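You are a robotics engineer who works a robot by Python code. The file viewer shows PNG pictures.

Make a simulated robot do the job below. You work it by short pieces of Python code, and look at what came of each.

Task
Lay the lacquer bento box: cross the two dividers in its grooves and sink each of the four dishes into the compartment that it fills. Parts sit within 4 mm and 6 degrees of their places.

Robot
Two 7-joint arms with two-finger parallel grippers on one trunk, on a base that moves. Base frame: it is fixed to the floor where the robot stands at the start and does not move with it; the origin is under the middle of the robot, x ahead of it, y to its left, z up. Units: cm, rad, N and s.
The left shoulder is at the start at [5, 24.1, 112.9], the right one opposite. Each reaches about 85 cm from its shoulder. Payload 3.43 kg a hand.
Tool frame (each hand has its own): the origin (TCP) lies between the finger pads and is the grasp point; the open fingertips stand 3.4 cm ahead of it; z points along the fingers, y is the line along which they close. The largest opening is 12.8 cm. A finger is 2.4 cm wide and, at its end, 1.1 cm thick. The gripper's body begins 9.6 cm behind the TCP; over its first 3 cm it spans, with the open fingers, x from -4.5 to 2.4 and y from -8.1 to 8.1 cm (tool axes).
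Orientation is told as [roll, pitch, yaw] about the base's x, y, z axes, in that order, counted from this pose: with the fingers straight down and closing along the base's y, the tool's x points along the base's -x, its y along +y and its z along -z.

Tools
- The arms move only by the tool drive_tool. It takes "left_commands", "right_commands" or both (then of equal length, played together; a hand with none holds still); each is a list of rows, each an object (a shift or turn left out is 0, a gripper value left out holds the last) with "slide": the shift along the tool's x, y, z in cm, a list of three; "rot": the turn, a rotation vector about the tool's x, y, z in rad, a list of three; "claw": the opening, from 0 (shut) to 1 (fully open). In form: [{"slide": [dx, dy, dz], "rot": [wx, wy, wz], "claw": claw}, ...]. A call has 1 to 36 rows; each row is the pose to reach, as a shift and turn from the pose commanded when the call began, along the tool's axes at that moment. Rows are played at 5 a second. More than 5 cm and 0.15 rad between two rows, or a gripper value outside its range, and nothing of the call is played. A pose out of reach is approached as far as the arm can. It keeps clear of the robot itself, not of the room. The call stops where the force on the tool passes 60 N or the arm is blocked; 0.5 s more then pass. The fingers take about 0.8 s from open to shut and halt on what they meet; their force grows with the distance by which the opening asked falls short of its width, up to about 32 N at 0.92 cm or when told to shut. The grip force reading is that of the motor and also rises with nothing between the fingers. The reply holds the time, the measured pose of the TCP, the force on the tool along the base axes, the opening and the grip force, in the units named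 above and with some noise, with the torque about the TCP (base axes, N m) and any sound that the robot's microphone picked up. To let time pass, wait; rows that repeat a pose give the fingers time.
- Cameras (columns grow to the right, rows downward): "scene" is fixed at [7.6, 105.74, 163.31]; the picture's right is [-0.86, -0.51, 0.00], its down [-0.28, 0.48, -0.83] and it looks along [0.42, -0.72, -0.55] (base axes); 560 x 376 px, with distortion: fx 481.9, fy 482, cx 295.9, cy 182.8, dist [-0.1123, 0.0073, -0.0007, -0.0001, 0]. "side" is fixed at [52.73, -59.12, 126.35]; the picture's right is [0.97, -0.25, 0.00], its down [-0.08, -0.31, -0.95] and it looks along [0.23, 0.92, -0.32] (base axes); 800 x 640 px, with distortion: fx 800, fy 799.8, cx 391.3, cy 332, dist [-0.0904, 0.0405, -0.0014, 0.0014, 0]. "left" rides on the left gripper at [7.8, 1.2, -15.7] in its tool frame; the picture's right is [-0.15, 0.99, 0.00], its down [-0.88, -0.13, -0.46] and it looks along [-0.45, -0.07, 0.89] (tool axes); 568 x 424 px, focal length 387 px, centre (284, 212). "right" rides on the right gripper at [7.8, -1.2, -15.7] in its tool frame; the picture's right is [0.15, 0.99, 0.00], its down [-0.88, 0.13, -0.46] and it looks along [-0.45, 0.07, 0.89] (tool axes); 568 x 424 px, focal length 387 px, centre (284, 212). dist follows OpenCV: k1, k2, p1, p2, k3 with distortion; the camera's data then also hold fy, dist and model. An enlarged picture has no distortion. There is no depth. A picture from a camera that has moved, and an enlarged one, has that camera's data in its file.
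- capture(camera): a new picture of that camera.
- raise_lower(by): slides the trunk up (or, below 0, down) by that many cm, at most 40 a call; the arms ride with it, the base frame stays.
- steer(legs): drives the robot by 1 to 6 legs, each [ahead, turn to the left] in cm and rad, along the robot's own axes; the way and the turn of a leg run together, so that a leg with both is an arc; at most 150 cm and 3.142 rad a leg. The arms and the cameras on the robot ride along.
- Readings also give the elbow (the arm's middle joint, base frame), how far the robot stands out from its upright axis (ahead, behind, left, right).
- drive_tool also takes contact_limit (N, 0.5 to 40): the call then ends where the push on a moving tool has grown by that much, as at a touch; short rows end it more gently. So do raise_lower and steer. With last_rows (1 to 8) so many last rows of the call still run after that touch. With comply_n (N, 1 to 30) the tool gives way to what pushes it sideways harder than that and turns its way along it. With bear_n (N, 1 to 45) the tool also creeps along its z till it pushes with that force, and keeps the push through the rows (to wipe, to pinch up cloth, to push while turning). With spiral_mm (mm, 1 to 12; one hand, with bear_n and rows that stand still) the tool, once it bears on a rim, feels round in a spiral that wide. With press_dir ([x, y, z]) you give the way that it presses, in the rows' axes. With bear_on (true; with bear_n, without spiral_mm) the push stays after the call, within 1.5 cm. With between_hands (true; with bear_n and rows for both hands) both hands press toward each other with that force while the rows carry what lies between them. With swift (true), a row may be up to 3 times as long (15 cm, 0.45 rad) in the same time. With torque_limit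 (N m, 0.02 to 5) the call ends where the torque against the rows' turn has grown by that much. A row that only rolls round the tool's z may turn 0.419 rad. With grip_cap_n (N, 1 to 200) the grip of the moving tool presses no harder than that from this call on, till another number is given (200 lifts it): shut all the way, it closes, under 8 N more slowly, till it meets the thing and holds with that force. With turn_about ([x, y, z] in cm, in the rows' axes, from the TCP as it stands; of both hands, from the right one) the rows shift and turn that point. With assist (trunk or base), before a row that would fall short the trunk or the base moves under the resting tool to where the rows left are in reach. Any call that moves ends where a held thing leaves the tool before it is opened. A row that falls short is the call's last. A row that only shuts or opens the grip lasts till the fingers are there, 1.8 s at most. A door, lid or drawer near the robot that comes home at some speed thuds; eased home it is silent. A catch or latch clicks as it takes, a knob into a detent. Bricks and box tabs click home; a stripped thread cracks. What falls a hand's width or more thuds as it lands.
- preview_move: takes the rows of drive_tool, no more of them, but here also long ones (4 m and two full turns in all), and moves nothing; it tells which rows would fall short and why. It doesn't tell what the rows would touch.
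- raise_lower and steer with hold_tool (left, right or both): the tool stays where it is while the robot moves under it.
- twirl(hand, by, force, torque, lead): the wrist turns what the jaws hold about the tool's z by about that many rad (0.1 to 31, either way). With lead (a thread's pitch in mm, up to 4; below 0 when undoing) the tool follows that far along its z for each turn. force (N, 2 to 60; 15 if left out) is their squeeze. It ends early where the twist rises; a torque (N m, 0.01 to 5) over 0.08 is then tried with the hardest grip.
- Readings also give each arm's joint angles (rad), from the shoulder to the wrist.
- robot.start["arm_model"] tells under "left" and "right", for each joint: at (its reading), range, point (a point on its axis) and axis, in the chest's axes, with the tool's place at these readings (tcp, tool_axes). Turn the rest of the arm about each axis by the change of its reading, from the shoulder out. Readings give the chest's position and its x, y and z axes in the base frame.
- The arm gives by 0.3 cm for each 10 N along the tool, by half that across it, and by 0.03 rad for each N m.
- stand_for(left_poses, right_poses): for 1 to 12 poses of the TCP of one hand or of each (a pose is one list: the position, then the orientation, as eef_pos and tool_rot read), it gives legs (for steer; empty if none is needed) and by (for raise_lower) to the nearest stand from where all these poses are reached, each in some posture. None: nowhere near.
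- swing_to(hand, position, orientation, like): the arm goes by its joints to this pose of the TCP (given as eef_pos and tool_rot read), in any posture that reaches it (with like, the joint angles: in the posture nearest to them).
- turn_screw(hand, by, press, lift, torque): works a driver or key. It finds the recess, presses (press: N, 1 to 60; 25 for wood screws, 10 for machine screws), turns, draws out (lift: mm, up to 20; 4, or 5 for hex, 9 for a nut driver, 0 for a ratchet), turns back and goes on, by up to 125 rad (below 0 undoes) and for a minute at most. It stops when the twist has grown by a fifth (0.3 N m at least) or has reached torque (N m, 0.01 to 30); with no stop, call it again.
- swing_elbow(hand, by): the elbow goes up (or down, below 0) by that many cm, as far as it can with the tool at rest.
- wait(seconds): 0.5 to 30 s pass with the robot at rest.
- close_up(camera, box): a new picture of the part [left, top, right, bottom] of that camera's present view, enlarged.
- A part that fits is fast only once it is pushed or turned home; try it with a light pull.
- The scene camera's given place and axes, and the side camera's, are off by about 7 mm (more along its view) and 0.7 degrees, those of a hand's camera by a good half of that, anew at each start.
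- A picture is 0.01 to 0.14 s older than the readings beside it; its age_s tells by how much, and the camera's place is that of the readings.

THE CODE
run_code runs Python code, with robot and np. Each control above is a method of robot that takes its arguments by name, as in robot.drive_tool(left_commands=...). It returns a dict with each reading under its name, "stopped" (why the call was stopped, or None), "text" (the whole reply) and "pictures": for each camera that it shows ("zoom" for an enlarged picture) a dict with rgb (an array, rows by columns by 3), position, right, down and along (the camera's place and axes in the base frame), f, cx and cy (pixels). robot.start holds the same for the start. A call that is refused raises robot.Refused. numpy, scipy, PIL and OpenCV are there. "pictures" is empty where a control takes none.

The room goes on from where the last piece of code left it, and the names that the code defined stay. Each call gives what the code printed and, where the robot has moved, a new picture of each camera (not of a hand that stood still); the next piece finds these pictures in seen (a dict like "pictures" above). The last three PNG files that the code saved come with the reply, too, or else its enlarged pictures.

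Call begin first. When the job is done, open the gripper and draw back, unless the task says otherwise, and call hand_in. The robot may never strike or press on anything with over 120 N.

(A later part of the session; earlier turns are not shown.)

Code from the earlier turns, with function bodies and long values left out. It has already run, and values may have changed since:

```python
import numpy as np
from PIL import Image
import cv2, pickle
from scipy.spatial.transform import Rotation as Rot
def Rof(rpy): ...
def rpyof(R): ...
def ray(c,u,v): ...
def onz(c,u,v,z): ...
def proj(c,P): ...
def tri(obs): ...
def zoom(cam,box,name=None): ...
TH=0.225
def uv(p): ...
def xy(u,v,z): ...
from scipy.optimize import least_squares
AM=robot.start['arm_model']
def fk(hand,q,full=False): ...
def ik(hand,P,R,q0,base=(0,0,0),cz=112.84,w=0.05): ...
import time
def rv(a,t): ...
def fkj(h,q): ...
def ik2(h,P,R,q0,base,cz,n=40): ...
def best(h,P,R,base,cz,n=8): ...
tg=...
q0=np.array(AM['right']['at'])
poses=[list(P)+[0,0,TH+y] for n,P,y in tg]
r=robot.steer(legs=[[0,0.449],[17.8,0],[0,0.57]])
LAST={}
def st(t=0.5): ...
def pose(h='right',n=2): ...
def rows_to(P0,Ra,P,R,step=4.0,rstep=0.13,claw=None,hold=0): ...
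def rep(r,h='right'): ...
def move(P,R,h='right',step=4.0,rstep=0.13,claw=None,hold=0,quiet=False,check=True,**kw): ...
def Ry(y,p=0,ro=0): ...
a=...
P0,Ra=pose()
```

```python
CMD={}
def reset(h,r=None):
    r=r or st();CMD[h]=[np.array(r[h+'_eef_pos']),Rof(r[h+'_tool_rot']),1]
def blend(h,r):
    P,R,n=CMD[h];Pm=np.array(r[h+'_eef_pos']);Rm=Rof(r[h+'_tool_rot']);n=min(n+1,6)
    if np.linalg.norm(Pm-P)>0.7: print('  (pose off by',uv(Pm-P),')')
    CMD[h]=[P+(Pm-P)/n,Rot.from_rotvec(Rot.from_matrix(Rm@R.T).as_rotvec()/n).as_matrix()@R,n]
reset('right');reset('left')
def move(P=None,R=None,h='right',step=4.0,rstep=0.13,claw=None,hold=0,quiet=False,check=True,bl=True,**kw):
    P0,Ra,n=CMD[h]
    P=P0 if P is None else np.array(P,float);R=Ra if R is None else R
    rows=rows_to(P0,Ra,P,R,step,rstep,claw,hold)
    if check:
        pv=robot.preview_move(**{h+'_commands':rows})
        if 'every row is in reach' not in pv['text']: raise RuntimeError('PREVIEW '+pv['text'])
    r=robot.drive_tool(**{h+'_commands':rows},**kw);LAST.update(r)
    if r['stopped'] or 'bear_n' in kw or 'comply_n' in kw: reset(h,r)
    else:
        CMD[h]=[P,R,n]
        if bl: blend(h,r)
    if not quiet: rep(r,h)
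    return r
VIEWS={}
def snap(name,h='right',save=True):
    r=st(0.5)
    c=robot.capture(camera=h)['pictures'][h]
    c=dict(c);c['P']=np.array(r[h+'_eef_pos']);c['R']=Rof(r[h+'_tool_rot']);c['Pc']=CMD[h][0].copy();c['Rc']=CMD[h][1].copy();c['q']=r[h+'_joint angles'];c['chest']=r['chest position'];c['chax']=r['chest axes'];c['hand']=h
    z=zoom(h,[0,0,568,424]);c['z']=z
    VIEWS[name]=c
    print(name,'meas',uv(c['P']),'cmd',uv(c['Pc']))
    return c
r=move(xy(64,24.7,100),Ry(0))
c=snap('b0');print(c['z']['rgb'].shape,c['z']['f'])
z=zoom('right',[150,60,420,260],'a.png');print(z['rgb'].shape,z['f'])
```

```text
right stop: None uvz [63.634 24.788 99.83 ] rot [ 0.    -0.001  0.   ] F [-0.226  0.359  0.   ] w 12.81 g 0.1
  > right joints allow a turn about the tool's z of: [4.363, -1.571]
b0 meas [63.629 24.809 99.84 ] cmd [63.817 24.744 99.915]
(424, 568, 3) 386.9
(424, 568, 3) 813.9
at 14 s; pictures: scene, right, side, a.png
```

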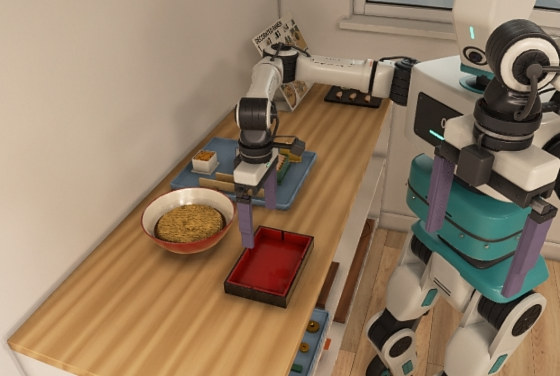

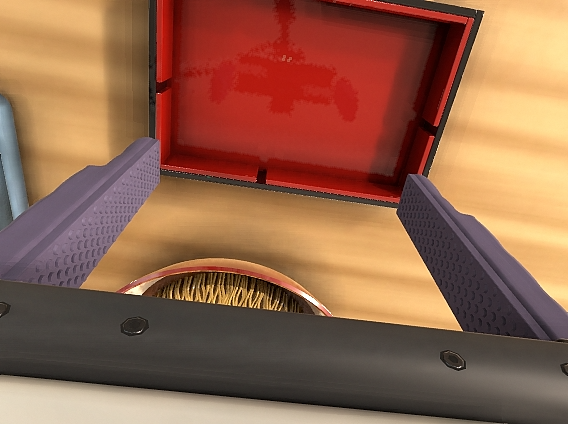

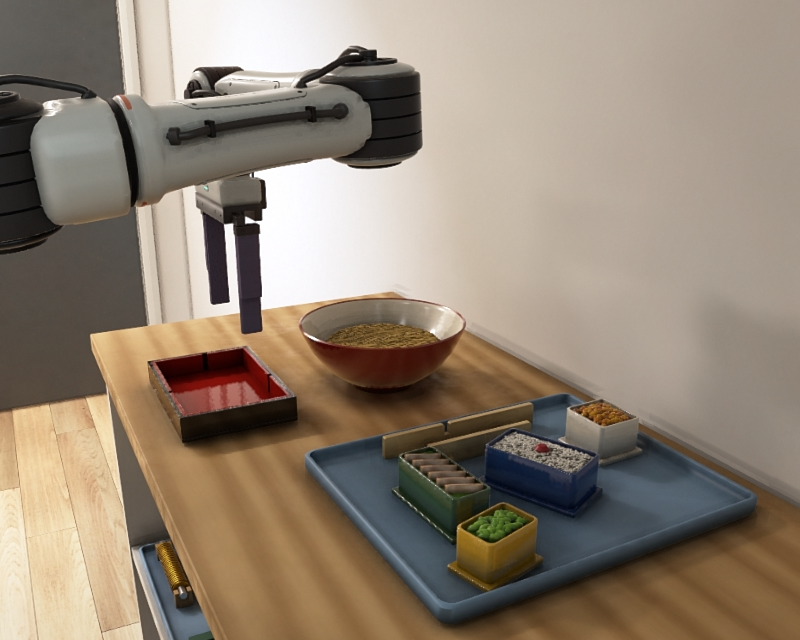

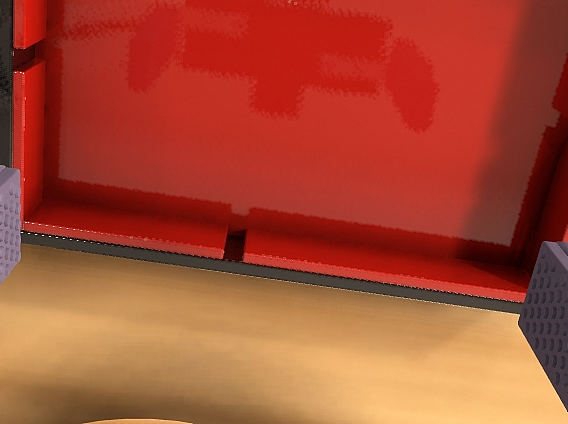

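```python
def mosaic(h,k=4,nrows=3):
    W,H=568,424;img=np.zeros((H*k,W*k,3),np.uint8);base=None
    for j in range(nrows):
        for i in range(k):
            z=zoom(h,[i*W//k,j*H//k,(i+1)*W//k,(j+1)*H//k])
            t=z['rgb'];img[j*H:(j+1)*H,i*W:(i+1)*W]=t
            if base is None: base={a:b for a,b in z.items() if a!='rgb'}
            else:
                assert abs(z['cx']+i*W-base['cx'])<0.6 and abs(z['cy']+j*H-base['cy'])<0.6,(z['cx'],z['cy'],base)
    base['rgb']=img[:nrows*H];return base
def snap(name,h='right'):
    r=st(0.5)
    c=mosaic(h)
    c['P']=np.array(r[h+'_eef_pos']);c['R']=Rof(r[h+'_tool_rot']);c['Pc']=CMD[h][0].copy();c['Rc']=CMD[h][1].copy();c['q']=r[h+'_joint angles'];c['chest']=r['chest position'];c['chax']=r['chest axes'];c['hand']=h
    VIEWS[name]=c
    pf,rf=fk(h,c['q']);A=np.array(c['chax']).T;c['Pf']=A@pf+c['chest'];c['Rf']=A@rf
    print(name,'meas',uv(c['P']),'cmd',uv(c['Pc']),'fk',uv(c['Pf']))
    return c
def show(c,name='a.png',s=0.5): Image.fromarray(cv2.resize(c['rgb'],None,fx=s,fy=s,interpolation=cv2.INTER_AREA)).save(name)
BC=xy(61,24.7,0)
def fw(y): return np.array([np.cos(TH+y),np.sin(TH+y),0])
t0=time.time()
move(BC-fw(0)*1+[0,0,103],Ry(0));c=snap('b0');show(c,'a.png');print(c['f'],c['cx'],c['cy'],time.time()-t0)
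move(BC-fw(1.45)*3+[0,0,104],Ry(1.45));c=snap('b1');show(c,'b.png')
```

```text
right stop: None uvz [ 60.04   24.636 103.25 ] rot [ 0.    -0.005  0.   ] F [0.081 0.802 0.6  ] w 12.81 g 0.0
  > right joints allow a turn about the tool's z of: [4.189, -1.745]
b0 meas [ 60.073  24.649 103.2  ] cmd [ 60.013  24.679 103.083] fk [ 60.043  24.641 103.127]
1547.6 1136.0 848.0 6.584280014038086
right stop: None uvz [ 60.495  21.782 103.67 ] rot [ 0.004 -0.002  1.448] F [-0.045 -0.195  0.4  ] w 12.81 g 0.1
  > right joints allow a turn about the tool's z of: [5.76, -0.349]
b1 meas [ 60.492  21.773 103.67 ] cmd [ 60.603  21.737 103.918] fk [ 60.45   21.788 103.696]
at 19 s; pictures: scene, right, side, a.png, b.png
```

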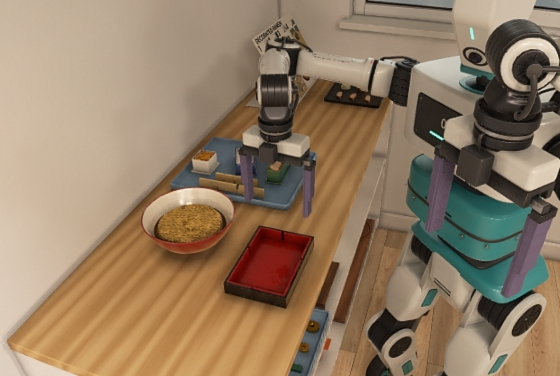

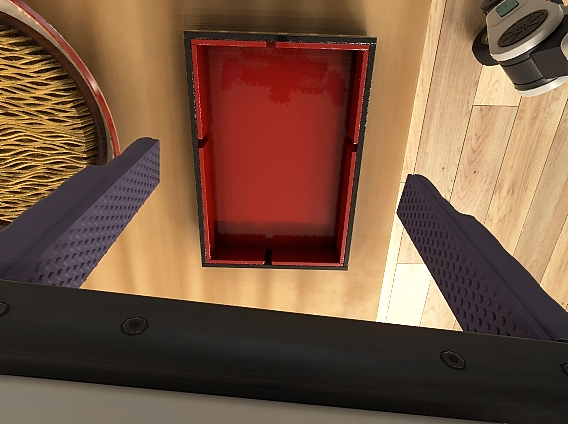

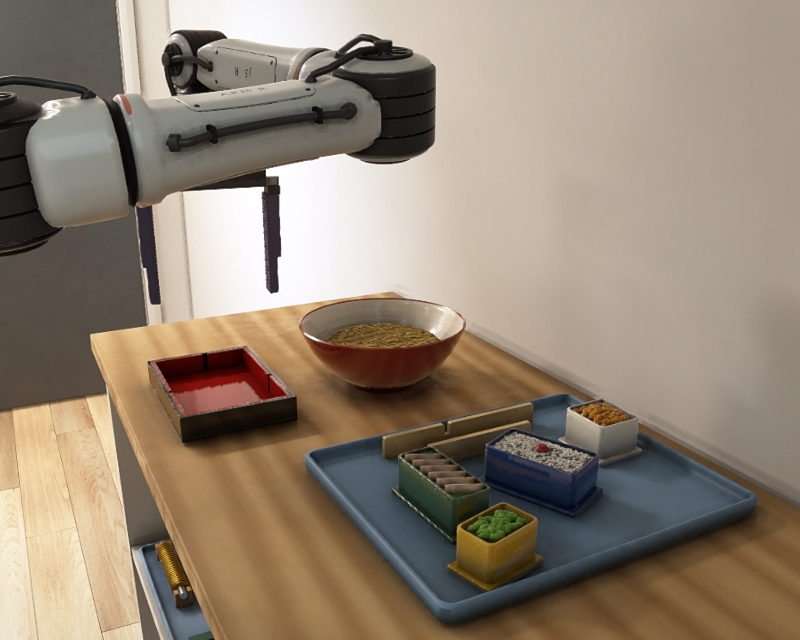

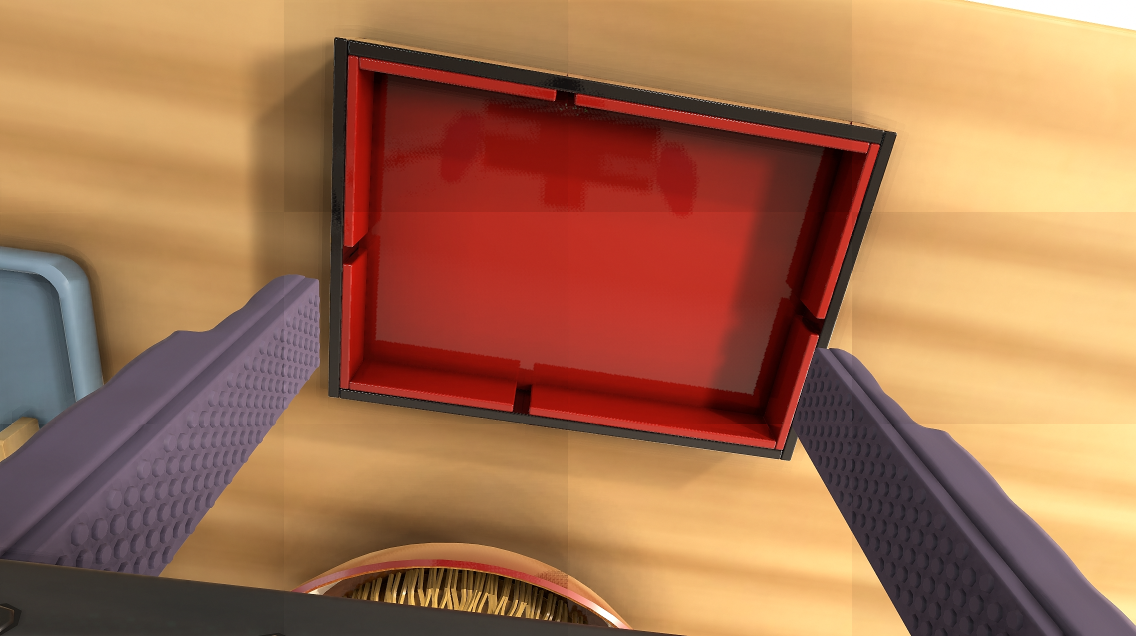

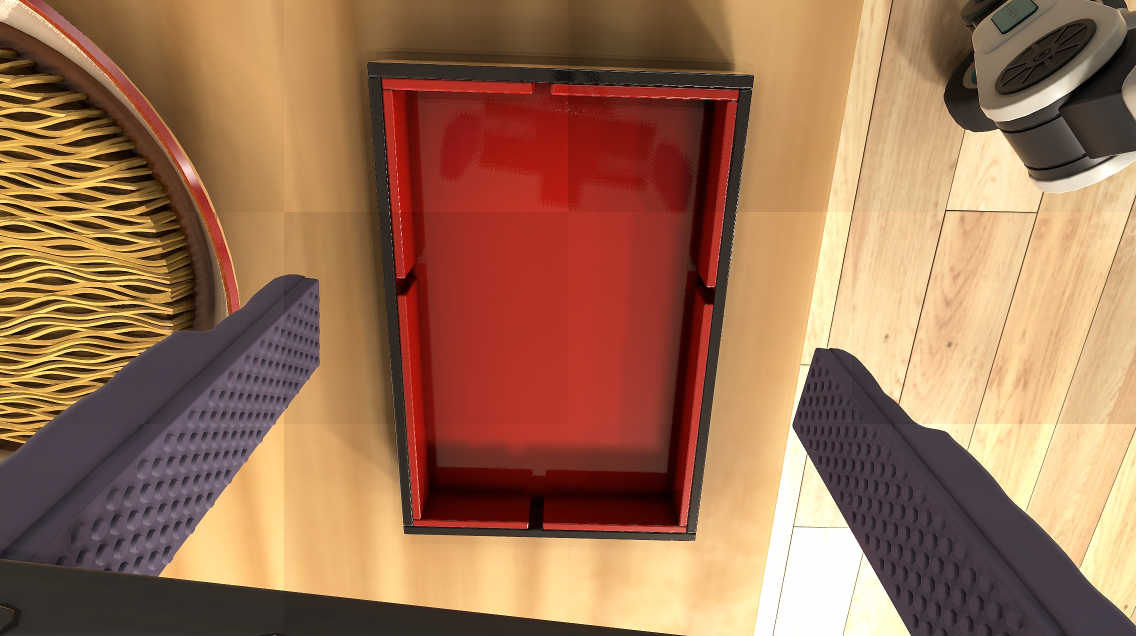

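```python
move(BC-fw(1.5)*1+[0,0,98],Ry(1.5));c=snap('b2')
move(BC-fw(0)*0+[0,0,112],Ry(0));c=snap('b3')
move(BC-fw(-1.5)*3+[0,0,104],Ry(-1.5));c=snap('b4');show(c,'a.png')
move(BC-fw(-3.0)*1+[0,0,104],Ry(-3.0));c=snap('b5');show(c,'b.png')
move(BC-fw(-1.5)*2+[0,0,102],Ry(-1.5,-0.35));c=snap('b6');show(c,'c.png')
```

```text
right stop: None uvz [60.939 23.681 97.78 ] rot [0.003 0.007 1.5  ] F [ 0.167 -1.064  0.7  ] w 12.81 g 0.1
  > right joints allow a turn about the tool's z of: [5.76, -0.175]
b2 meas [60.944 23.7   97.76 ] cmd [60.931 23.698 97.956] fk [60.882 23.673 97.894]
right stop: None uvz [ 60.937  24.789 111.87 ] rot [-0.001 -0.003  0.001] F [-0.721  0.883 -0.1  ] w 12.81 g 0.0
  > right joints allow a turn about the tool's z of: [4.712, -1.745]
b3 meas [ 60.929  24.801 111.91 ] cmd [ 60.989  24.715 111.978] fk [ 60.926  24.797 111.947]
right stop: None uvz [ 60.946  27.701 104.18 ] rot [-0.003 -0.004 -1.504] F [ 0.075 -0.12  -0.4  ] w 12.81 g 0.0
  > right joints allow a turn about the tool's z of: [2.793, -3.142]
b4 meas [ 60.952  27.679 104.22 ] cmd [ 60.814  27.694 104.03 ] fk [ 60.753  27.717 104.175]
right stop: None uvz [ 61.829  24.698 103.89 ] rot [-0.003  0.001 -3.003] F [ 0.195 -0.045  0.1  ] w 12.81 g 0.1
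  > right joints allow a turn about the tool's z of: [1.571, -4.712]
b5 meas [ 61.823  24.72  103.88 ] cmd [ 61.963  24.817 103.982] fk [ 61.966  24.78  103.846]
right stop: None uvz [ 60.724  26.685 102.05 ] rot [ 0.001 -0.35  -1.494] F [0.112 0.487 0.7  ] w 12.81 g 0.0
  > right joints allow a turn about the tool's z of: [3.142, -3.142]
b6 meas [ 60.732  26.673 102.03 ] cmd [ 60.836  26.693 102.008] fk [ 60.865  26.701 101.994]
at 34 s; pictures: scene, right, side, a.png, b.png, c.png
```

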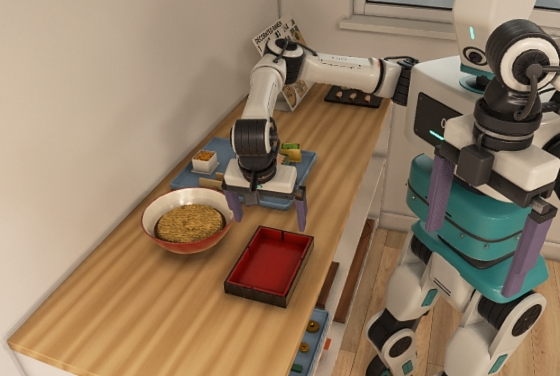

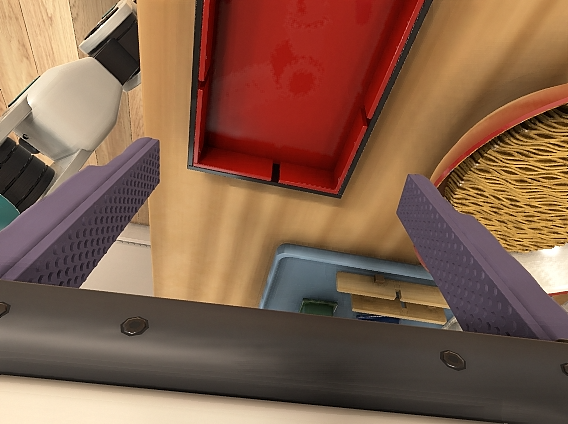

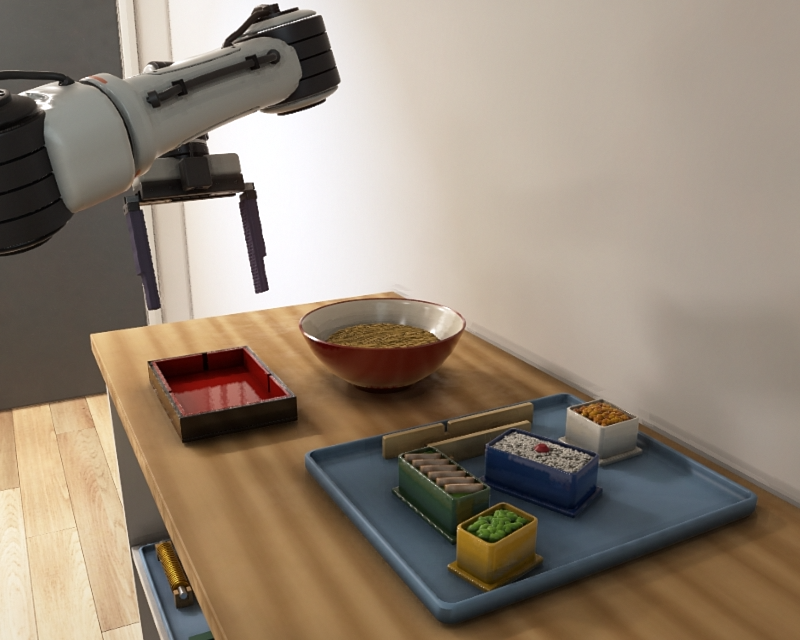

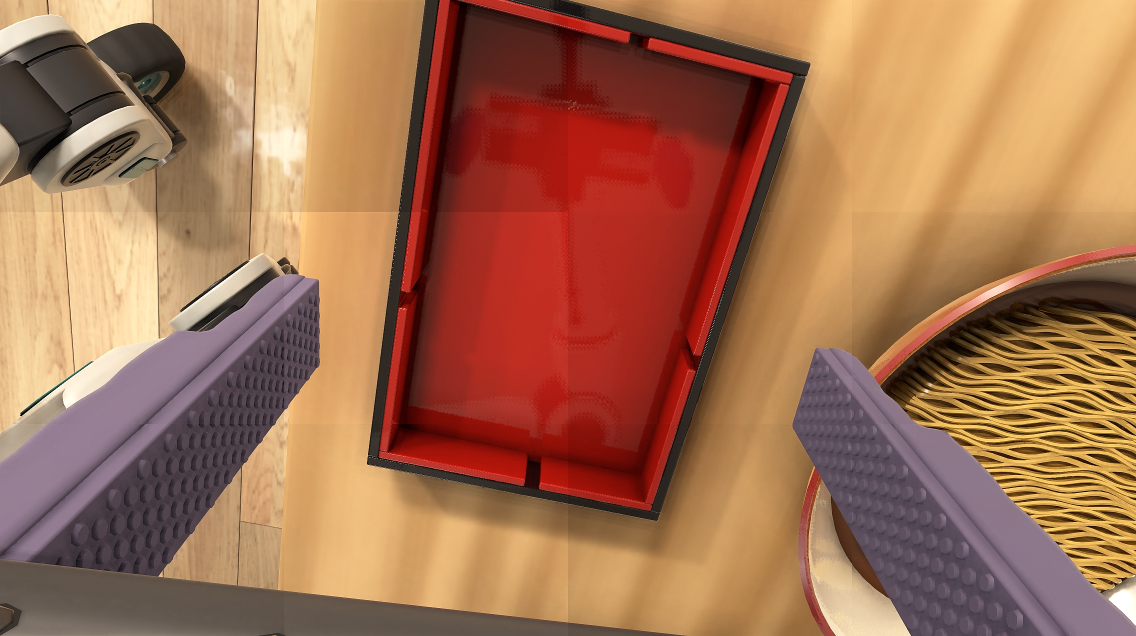

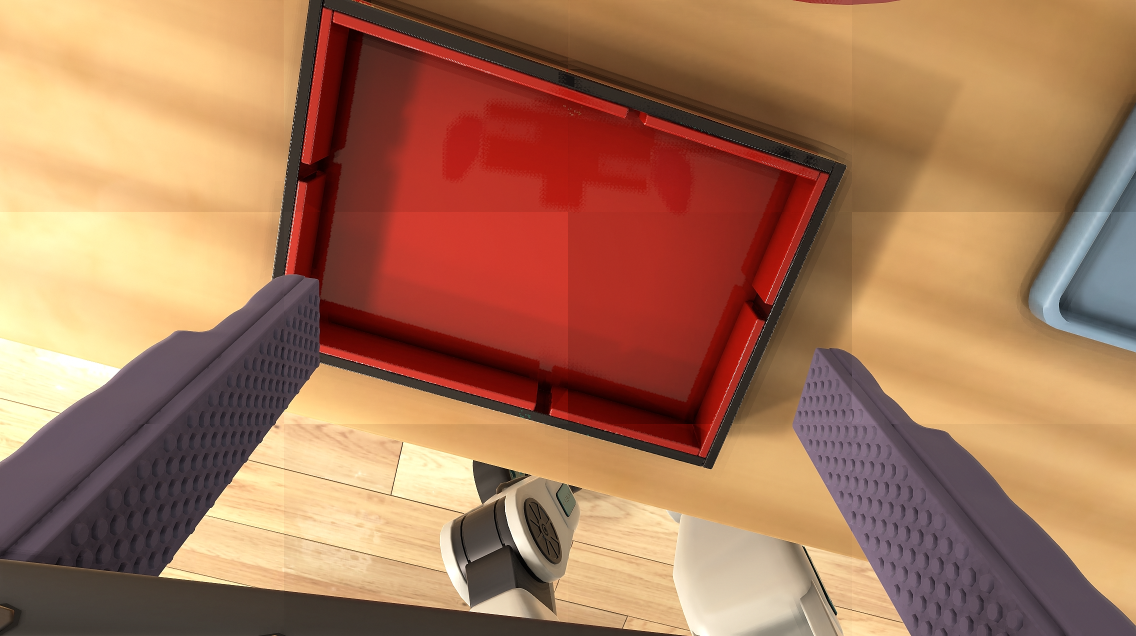

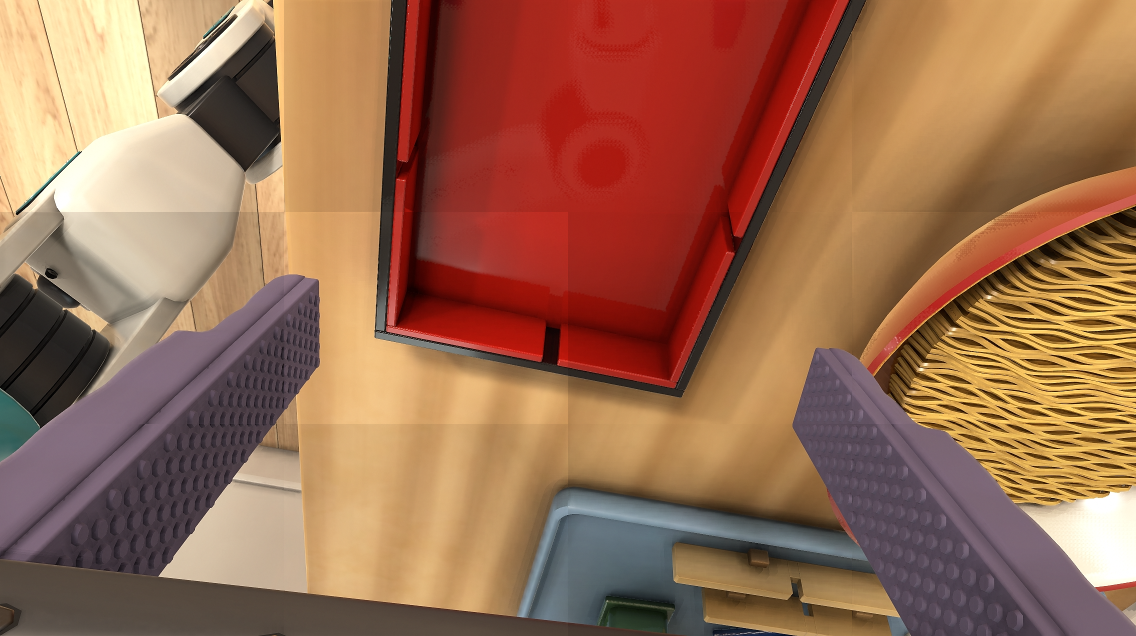

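```python
from scipy.ndimage import map_coordinates, gaussian_filter1d
CAL={'right':np.zeros(6),'left':np.zeros(6)}
def corr(c,cal=None,dp=None,h=None):
    cal=CAL[h or c.get('hand','right')] if cal is None else cal
    A=np.array([c['right'],c['down'],c['along']]).T
    p=np.array(c['position'])+A@cal[:3];A=A@Rot.from_rotvec(cal[3:]).as_matrix()
    if dp is not None:
        D=Rot.from_rotvec(dp[3:]).as_matrix();p=c['P']+D@(p-c['P'])+dp[:3];A=D@A
    d=dict(c);d.update(position=p,right=A[:,0],down=A[:,1],along=A[:,2]);d['cx']=c['cx']-0.5;d['cy']=c['cy']-0.5;return d
def rect(b):
    cu,cv,yaw,a,bb,z=b[:6];C=xy(cu,cv,z);e1=fw(yaw);e2=fw(yaw+np.pi/2)
    return np.array([C-e1*a/2-e2*bb/2,C+e1*a/2-e2*bb/2,C+e1*a/2+e2*bb/2,C-e1*a/2+e2*bb/2])
def redness(c):
    im=c['rgb'].astype(float);return im[...,0]-1.0*im[...,1]-0.0*im[...,2], im
def box_edges(c,cc,b,win=40):
    im=c['rgb'].astype(np.float32);K=rect(b);out=[]
    cen=proj(cc,K.mean(0))[0]
    for e in range(4):
        A,B=K[e],K[(e+1)%4];pts=[]
        for t in np.linspace(0.06,0.94,45):
            p=proj(cc,A+(B-A)*t)[0];d=proj(cc,A+(B-A)*(t+0.01))[0]-p;d/=np.linalg.norm(d);n=np.array([-d[1],d[0]])
            if n@(cen-p)<0:n=-n
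            s=np.arange(-win,win+1,0.5);q=p+s[:,None]*n
            if q.min()<3 or q[:,0].max()>im.shape[1]-4 or q[:,1].max()>im.shape[0]-4: continue
            pr=np.mean([[map_coordinates(im[...,k],[(q+o*d)[:,1],(q+o*d)[:,0]],order=1) for k in range(3)] for o in (-2,0,2)],0)
            red=(pr[0]>2.2*pr[1])&(pr[0]>120);blk=(pr.max(0)<85)&(abs(pr[0]-pr[1])<20)
            i=np.argmax(red)
            if not red.any() or i<20 or not red[i:i+10].all() or blk[i-20:i-6].mean()<0.8: continue
            x=pr[0]-pr[1];lev=0.5*(np.median(x[i+4:i+12])+np.median(x[i-16:i-8]))
            j=i+6
            while x[j]>lev and j>0:j-=1
            f=(lev-x[j])/(x[j+1]-x[j]);pts.append(q[j]+f*0.5*n)
        out.append(np.array(pts).reshape(-1,2))
    return out
def line_res(cc,A,B,pts):
    a,b=proj(cc,[A,B]);d=(b-a)/np.linalg.norm(b-a);return (pts-a)@np.array([-d[1],d[0]])
names=['b0','b1','b2','b3','b4','b5','b6']
box=np.array([61,24.7,0,13.2,19.6,87.9])
ED={n:box_edges(VIEWS[n],corr(VIEWS[n]),box,70) for n in names}
print({n:[len(e) for e in ED[n]] for n in names})
def fitall(x0,sp=0.08,sr=0.002):
    def f(x):
        cal=x[:6];b=x[6:12];K=rect(b);r=[cal[:3]/0.3,cal[3:]/0.006]
        for i,n in enumerate(names):
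            dp=x[12+6*i:18+6*i];cc=corr(VIEWS[n],cal,dp);r+=[dp[:3]/sp,dp[3:]/sr]
            for e in range(4):
                if len(ED[n][e])>3:r.append(line_res(cc,K[e],K[(e+1)%4],ED[n][e])/2.0)
        return np.concatenate(r)
    s=least_squares(f,x0,loss='soft_l1',x_scale='jac');return s
s=fitall(np.r_[np.zeros(6),box,np.zeros(6*len(names))])
sd=np.sqrt(np.diag(np.linalg.inv(s.jac.T@s.jac)))
print(s.x[:6],sd[:6]);print(s.x[6:12],sd[6:12]);print(s.x[12:].reshape(-1,6)*[1,1,1,1000,1000,1000]);print(np.median(abs(s.fun))*2)
```

```text
{'b0': [41, 43, 16, 27], 'b1': [20, 40, 35, 36], 'b2': [0, 36, 28, 27], 'b3': [41, 43, 41, 27], 'b4': [41, 42, 0, 41], 'b5': [20, 35, 10, 40], 'b6': [29, 38, 0, 29]}
[ 0.045  0.323 -0.003  0.008 -0.003  0.001] [0.084 0.141 0.225 0.002 0.003 0.005]
[60.966 25.755 -0.008 13.177 19.767 88.433] [0.04  0.038 0.006 0.1   0.149 0.306]
[[-0.042  0.014 -0.067  0.004  0.848  1.077]
 [-0.016  0.001  0.014 -1.396 -0.212  0.223]
 [ 0.029 -0.023 -0.009  0.49  -0.033 -0.672]
 [ 0.036 -0.028 -0.014 -0.055 -0.794  0.157]
 [ 0.005 -0.016  0.026 -0.219  0.081 -0.393]
 [-0.093  0.013  0.062  0.738  0.268  0.062]
 [ 0.062  0.041 -0.013  0.375 -0.928 -0.278]]
0.1274042265792067
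at 34 s; pictures: none, as the robot has not moved
```

```python
CAL['right']=s.x[:6].copy();box=s.x[6:12].copy();X0=s.x.copy()
DP={n:s.x[12+6*i:18+6*i] for i,n in enumerate(names)}
c=VIEWS['b1']
for cal in (np.zeros(6),CAL['right']):
    cc=corr(c,cal)
    print(proj(cc,[c['P']+c['R']@np.array(p) for p in [(1.2,-6.4,3.4),(-1.2,-6.4,3.4),(1.2,6.4,3.4),(-1.2,6.4,3.4)]]))
im=c['rgb'];a=np.hstack([im[520:780,520:720],im[660:920,1540:1740]]);Image.fromarray(cv2.resize(a,None,fx=3,fy=3,interpolation=cv2.INTER_CUBIC)).save('a.png')
def ortho(cc,z,u0,u1,v0,v1,s=40,grid=1,yaw=0,org=(0,0)):
    # image: right = -v , up = +u
    us=u1-(np.arange(int((u1-u0)*s))+0.5)/s;vs=v1-(np.arange(int((v1-v0)*s))+0.5)/s
    UU,VV=np.meshgrid(us,vs,indexing='ij')
    P=xy(org[0],org[1],z)+UU.reshape(-1,1)*fw(yaw)+VV.reshape(-1,1)*fw(yaw+np.pi/2)
    p=proj(cc,P).reshape(UU.shape+(2,)).astype(np.float32)
    o=cv2.remap(cc['rgb'],p[...,0],p[...,1],cv2.INTER_CUBIC)
    if grid:
        for u in np.arange(np.ceil(u0),u1,grid):
            y=int((u1-u)*s);cv2.line(o,(0,y),(8,y),(0,255,255),1);cv2.putText(o,'%g'%u,(10,y+4),0,0.35,(0,255,255),1)
            for v in np.arange(np.ceil(v0),v1,grid): cv2.circle(o,(int((v1-v)*s),y),1,(0,255,255),-1)
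        for v in np.arange(np.ceil(v0),v1,grid):
            x=int((v1-v)*s);cv2.line(o,(x,0),(x,8),(0,255,255),1);cv2.putText(o,'%g'%v,(x-8,20),0,0.35,(0,255,255),1)
    return o
def save(a,n='a.png'): Image.fromarray(a).save(n)
save(ortho(corr(VIEWS['b0'],dp=DP['b0']),box[5],-8,8,-11.5,11.5,50,1,box[2],box[:2]),'b.png')
save(ortho(corr(VIEWS['b2'],dp=DP['b2']),box[5],-8,8,-11.5,11.5,50,1,box[2],box[:2]),'c.png')
```

```text
[[ 652.789  562.043]
 [ 652.024  734.639]
 [1628.809  698.606]
 [1579.041  857.499]]
[[ 654.747  550.341]
 [ 653.844  723.685]
 [1629.653  686.495]
 [1580.51   846.62 ]]
at 34 s; pictures: a.png, b.png, c.png
```

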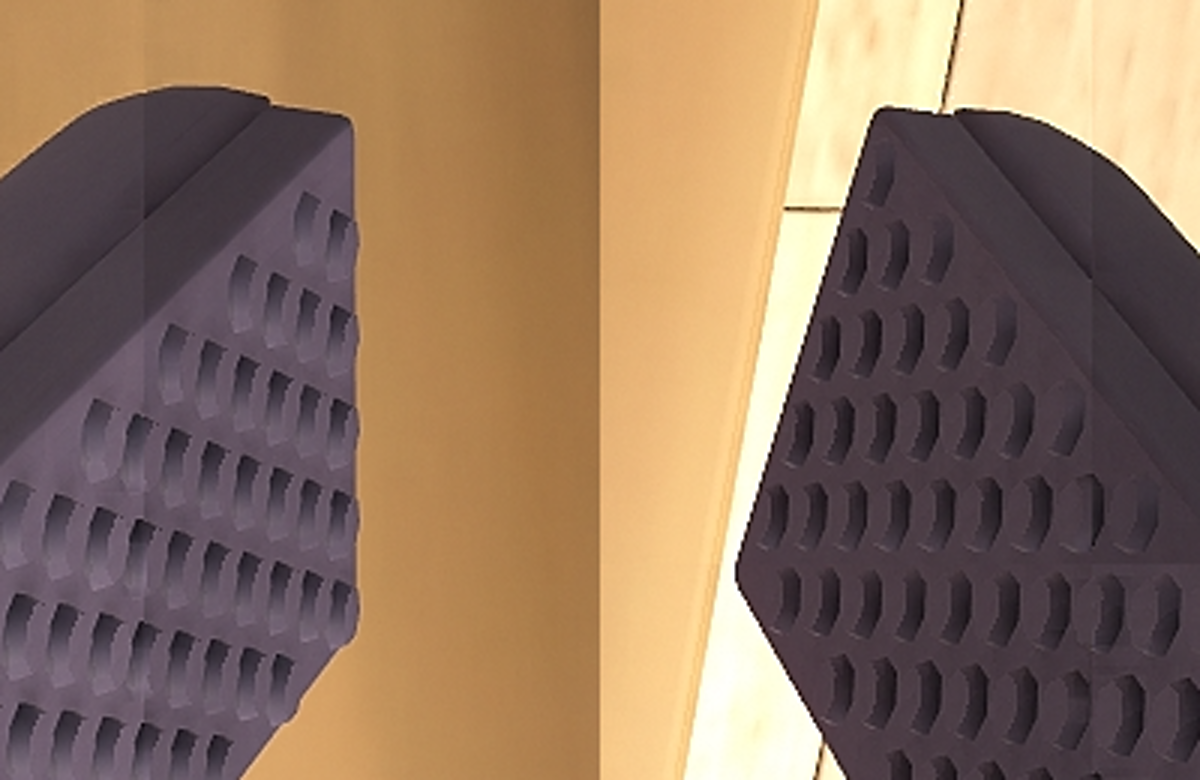

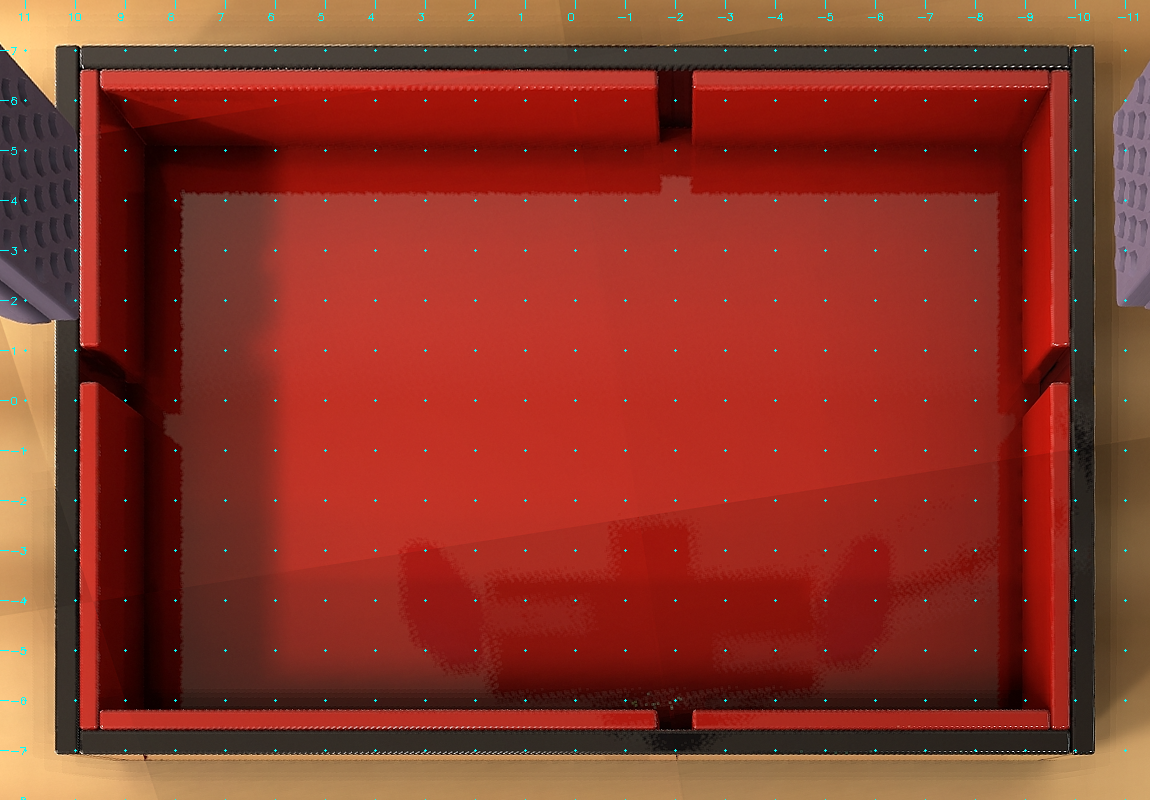

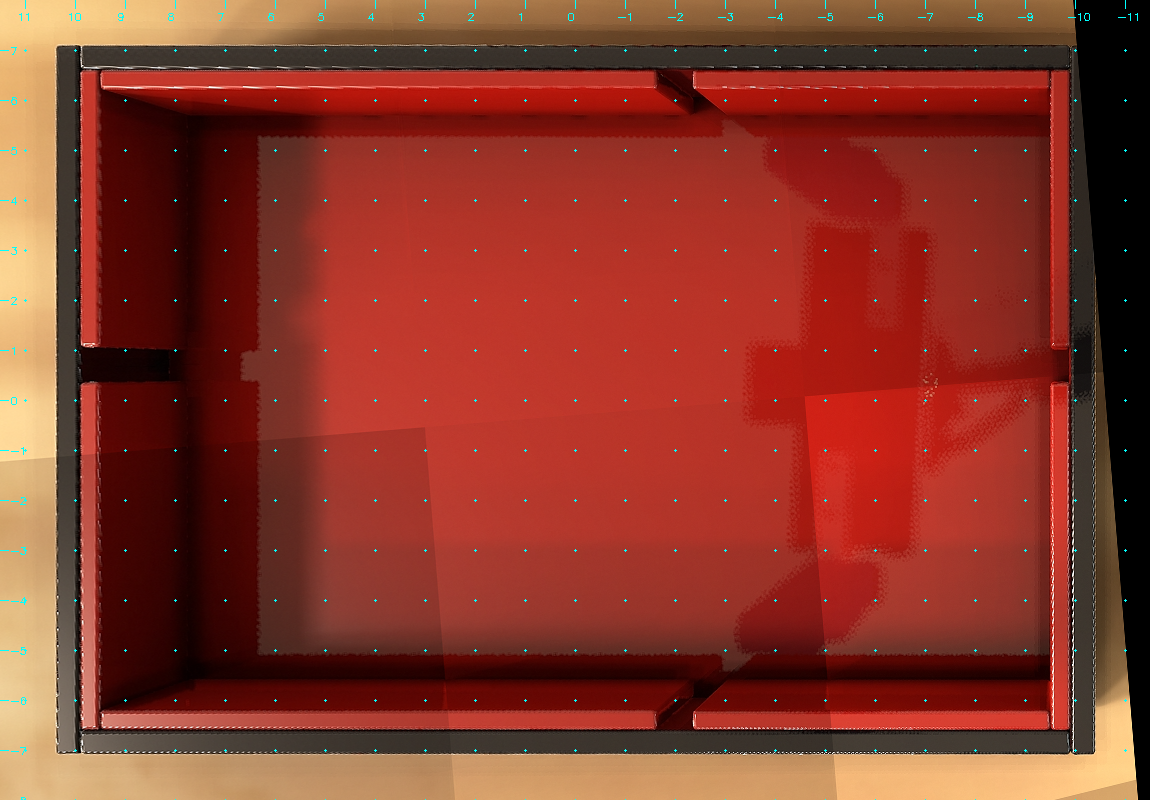

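```python
FT=np.array([(637.3,558.5),(638.7,734),(1632.7,695),(1584.5,852)])-0.33
def fitall(x0,sp=0.06,sr=0.0015):
    def f(x):
        cal=x[:6];b=x[6:12];K=rect(b);r=[cal[:3]/0.3,cal[3:]/0.006]
        c=VIEWS['b1'];cc=corr(c,cal);hw,hx=x[-2:]
        r.append((proj(cc,[c['P']+c['R']@np.array(p) for p in [(hx,-hw,3.4),(-hx,-hw,3.4),(hx,hw,3.4),(-hx,hw,3.4)]])-FT).ravel()/2.5);r.append([(hw-6.46)/0.06,(hx-1.2)/0.03])
        for i,n in enumerate(names):
            dp=x[12+6*i:18+6*i];cc=corr(VIEWS[n],cal,dp);r+=[dp[:3]/sp,dp[3:]/sr]
            for e in range(4):
                if len(ED[n][e])>3:r.append(line_res(cc,K[e],K[(e+1)%4],ED[n][e])/2.0)
        return np.concatenate(r)
    return least_squares(f,x0,loss='soft_l1',x_scale='jac')
s=fitall(np.r_[X0,6.46,1.2])
sd=np.sqrt(np.diag(np.linalg.inv(s.jac.T@s.jac)))
np.set_printoptions(precision=4)
print(s.x[:6],sd[:6]);print(s.x[6:12],sd[6:12]);print(s.x[12:-2].reshape(-1,6)*[1,1,1,1000,1000,1000]);print(s.x[-2:],s.fun[6:14]*2.5)
np.set_printoptions(precision=3)
CAL['right']=s.x[:6].copy();box=s.x[6:12].copy();DP={n:s.x[12+6*i:18+6*i] for i,n in enumerate(names)}
move(xy(66,14,106),Ry(-0.7))
move(xy(79,-2,103),Ry(0));c=snap('d0');show(c,'a.png')
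move(xy(82,-4,101),Ry(-1.57));c=snap('d1');show(c,'b.png')
```

```text
[ 0.1881  0.2119  0.1425  0.0083 -0.0066  0.004 ] [0.0523 0.0381 0.1287 0.0014 0.0021 0.0026]
[60.9636 25.7526 -0.0126 13.1981 19.7961 88.2031] [0.0334 0.0313 0.0031 0.0655 0.0971 0.1107]
[[-0.0125 -0.0208 -0.0649 -0.07    0.7339  0.8026]
 [ 0.0071  0.0198  0.0081 -1.0029 -0.1798  0.2043]
 [ 0.0689  0.0055 -0.0159  0.4454 -0.0533 -0.5978]
 [ 0.0638 -0.0479 -0.0008 -0.2688 -0.8623  0.0198]
 [-0.0235 -0.0462  0.0297 -0.4254  0.0924 -0.4017]
 [-0.1408  0.0331  0.0562  0.4869  0.4106 -0.1154]
 [-0.0067  0.0546 -0.0159  0.4918 -0.1851  0.0104]]
[6.4796 1.1932] [ 1.8025  0.5222  1.1712 -1.8583  1.4222 -1.3164  0.9458  1.8986]
right stop: None uvz [ 65.798  13.982 105.86 ] rot [ 0.002  0.002 -0.7  ] F [ 0.351  0.638 -0.4  ] w 12.81 g 0.0
  > right joints allow a turn about the tool's z of: [3.665, -2.269]
right stop: None uvz [ 79.186  -1.926 102.97 ] rot [0.006 0.001 0.   ] F [ 0.577  0.278 -0.3  ] w 12.81 g 0.1
  > right joints allow a turn about the tool's z of: [5.061, -0.873]
d0 meas [ 79.129  -1.953 102.92 ] cmd [ 79.031  -1.988 102.995] fk [ 79.226  -1.933 102.933]
right stop: None uvz [ 82.042  -4.015 101.02 ] rot [-0.001 -0.001 -1.572] F [-0.593  0.546  0.   ] w 12.81 g 0.1
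  > right joints allow a turn about the tool's z of: [3.491, -2.269]
d1 meas [ 82.057  -4.039 101.03 ] cmd [ 82.007  -4.003 101.003] fk [ 82.055  -4.021 101.097]
at 41 s; pictures: scene, right, side, a.png, b.png
```

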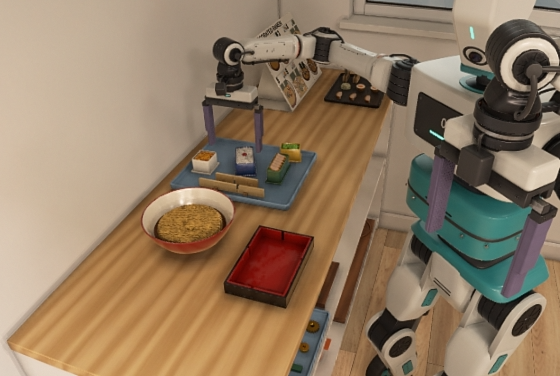

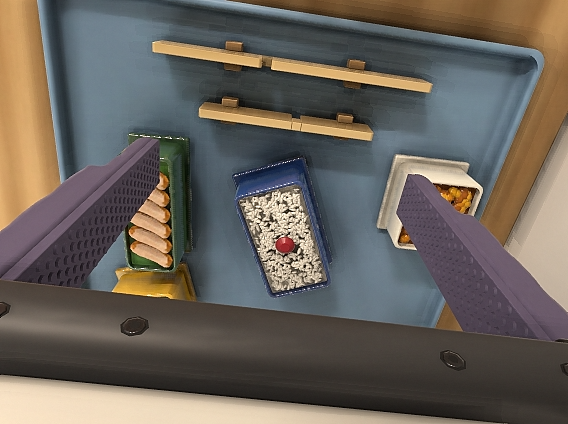

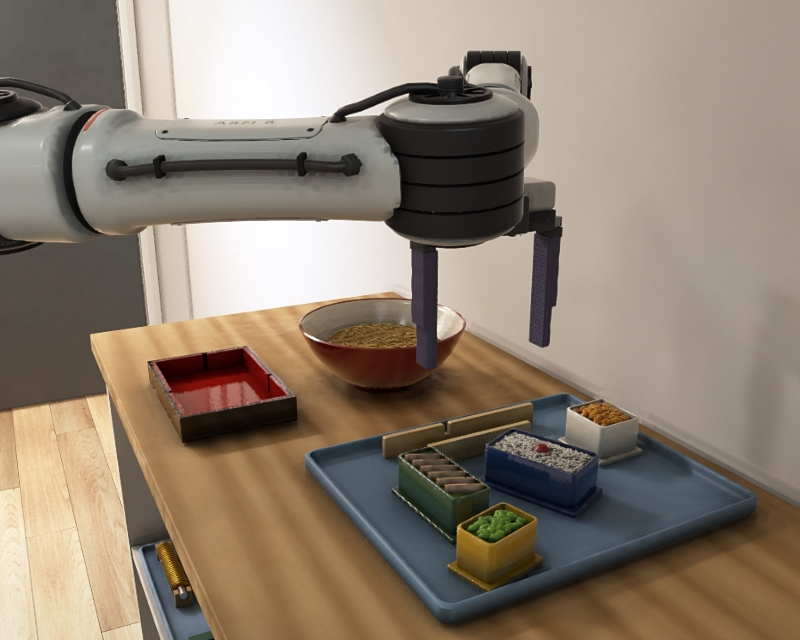

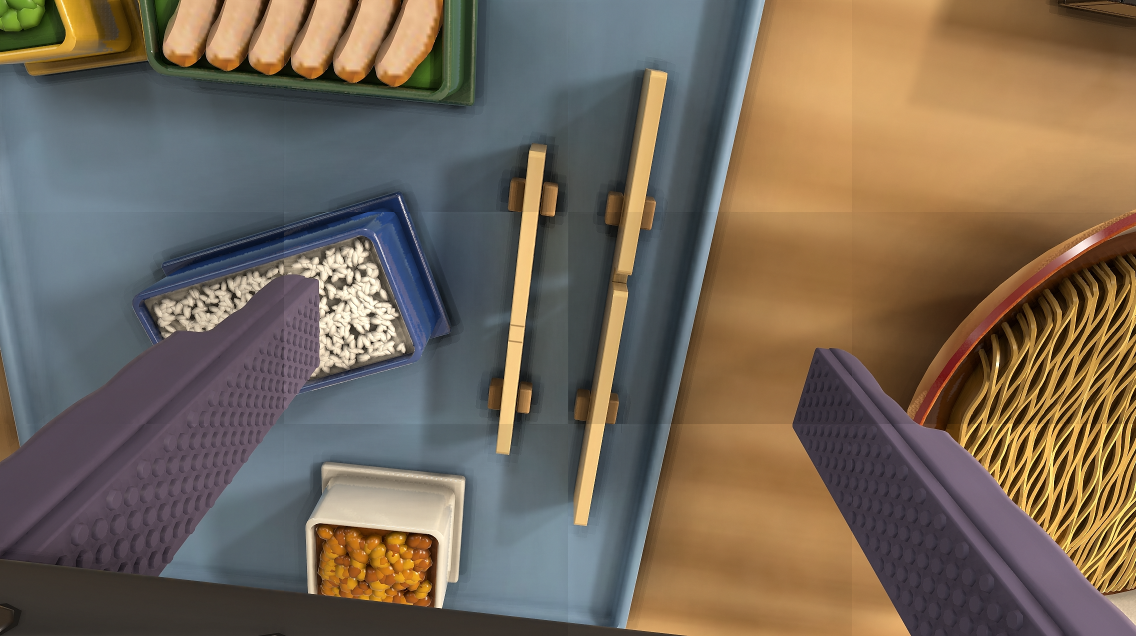

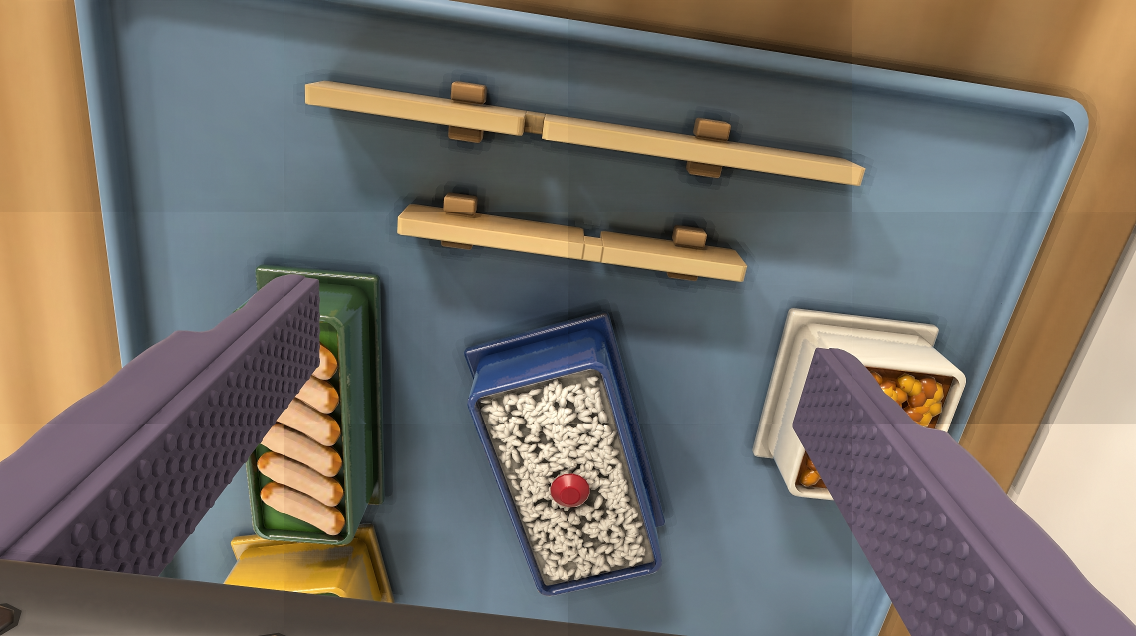

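```python
def C(n): return corr(VIEWS[n],dp=DP.get(n))
def T2(*a):
    p,e=tri([(C(a[i]),2*a[i+1],2*a[i+2]) for i in range(0,len(a),3)]);return uv(p),e
print(T2('d0',646,69,'d1',305,104));print(T2('d0',573,524,'d1',861,186))
print(T2('d0',530,151,'d1',398,233));print(T2('d0',497,453,'d1',743,282))
print(T2('d0',133,300,'d1',545,594));print(T2('d0',398,193,'d1',465,352))
save(ortho(C('d0'),88.6,70,94,-7,2,50),'a.png')
save(ortho(C('d1'),88.6,70,94,-7,2,50),'b.png')
save(np.hstack([ortho(C('d0'),88.6,70,94,-7,2,50),ortho(C('d1'),88.6,70,94,-7,2,50)]),'a.png')
import os;os.remove('b.png')
```

```text
(array([72.161,  0.036, 87.907]), array([0.032, 0.032]))
(array([91.983,  0.157, 87.924]), array([0.066, 0.066]))
(array([75.547, -3.831, 88.207]), array([0.055, 0.055]))
(array([88.514, -3.798, 88.269]), array([0.095, 0.095]))
(array([ 82.895, -18.259,  89.934]), array([0.069, 0.069]))
(array([78.19 , -9.036, 86.127]), array([0.04, 0.04]))
at 41 s; pictures: a.png
```

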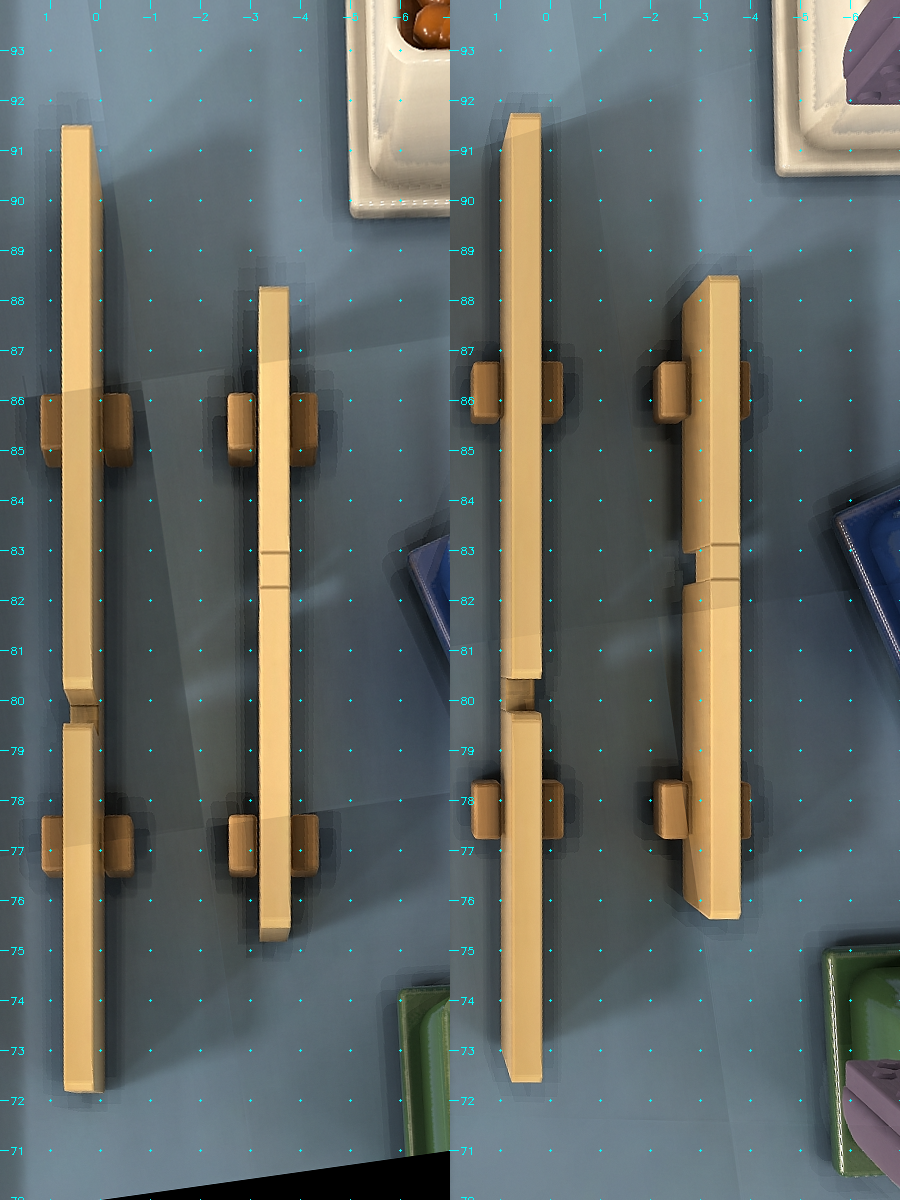

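```python
def fine(P,R,h='right',n=2,tol=0.06,**kw):
    # closed loop on the measured pose
    for i in range(n):
        r=st();Pm=np.array(r[h+'_eef_pos']);Rm=Rof(r[h+'_tool_rot'])
        e=np.array(P)-Pm;w=Rot.from_matrix(R@Rm.T).as_rotvec()
        print('  err',uv(e),uv(w)*1000)
        if np.linalg.norm(e)<tol and np.linalg.norm(w)<0.003: break
        row={'slide':[float(x) for x in Rm.T@e],'rot':[float(x) for x in Rm.T@w]}
        r=robot.drive_tool(**{h+'_commands':[row,row]},**kw);LAST.update(r)
    else:
        r=st();print('  err',uv(np.array(P)-r[h+'_eef_pos']),uv(Rot.from_matrix(R@Rof(r[h+'_tool_rot']).T).as_rotvec())*1000)
    CMD[h]=[np.array(P,float),R,5]
move(xy(79.7,0.46,100),Ry(0.001),claw=0.19)
move(xy(79.7,0.46,93),Ry(0.001),step=2)
fine(xy(79.7,0.46,93),Ry(0.001),n=3)
c=snap('d2');show(c,'a.png')
save(ortho(C('d2'),88.25,70,94,-7,4,50),'b.png')
```

```text
right stop: None uvz [ 79.754   0.376 100.03 ] rot [-0.006 -0.002  0.005] F [ 0.264 -1.086  0.2  ] w 2.44 g 0.0
  > right joints allow a turn about the tool's z of: [4.887, -0.873]
right stop: None uvz [79.775  0.289 92.88 ] rot [-0.005 -0.003  0.   ] F [0.209 0.465 0.5  ] w 2.44 g 0.1
  > right joints allow a turn about the tool's z of: [4.887, -0.873]
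  err [-0.075  0.171  0.08 ] [2.998 3.001 1.004]
  err [ 0.107 -0.065 -0.01 ] [-4.995 -3.007 -0.992]
  err [-0.159 -0.107 -0.07 ] [ 2.995  3.004 -0.995]
  err [0.004 0.071 0.07 ] [-1.998 -2.002  0.002]
d2 meas [79.708  0.397 92.94 ] cmd [79.7   0.46 93.  ] fk [79.704  0.35  92.957]
at 49 s; pictures: scene, right, side, a.png, b.png
```

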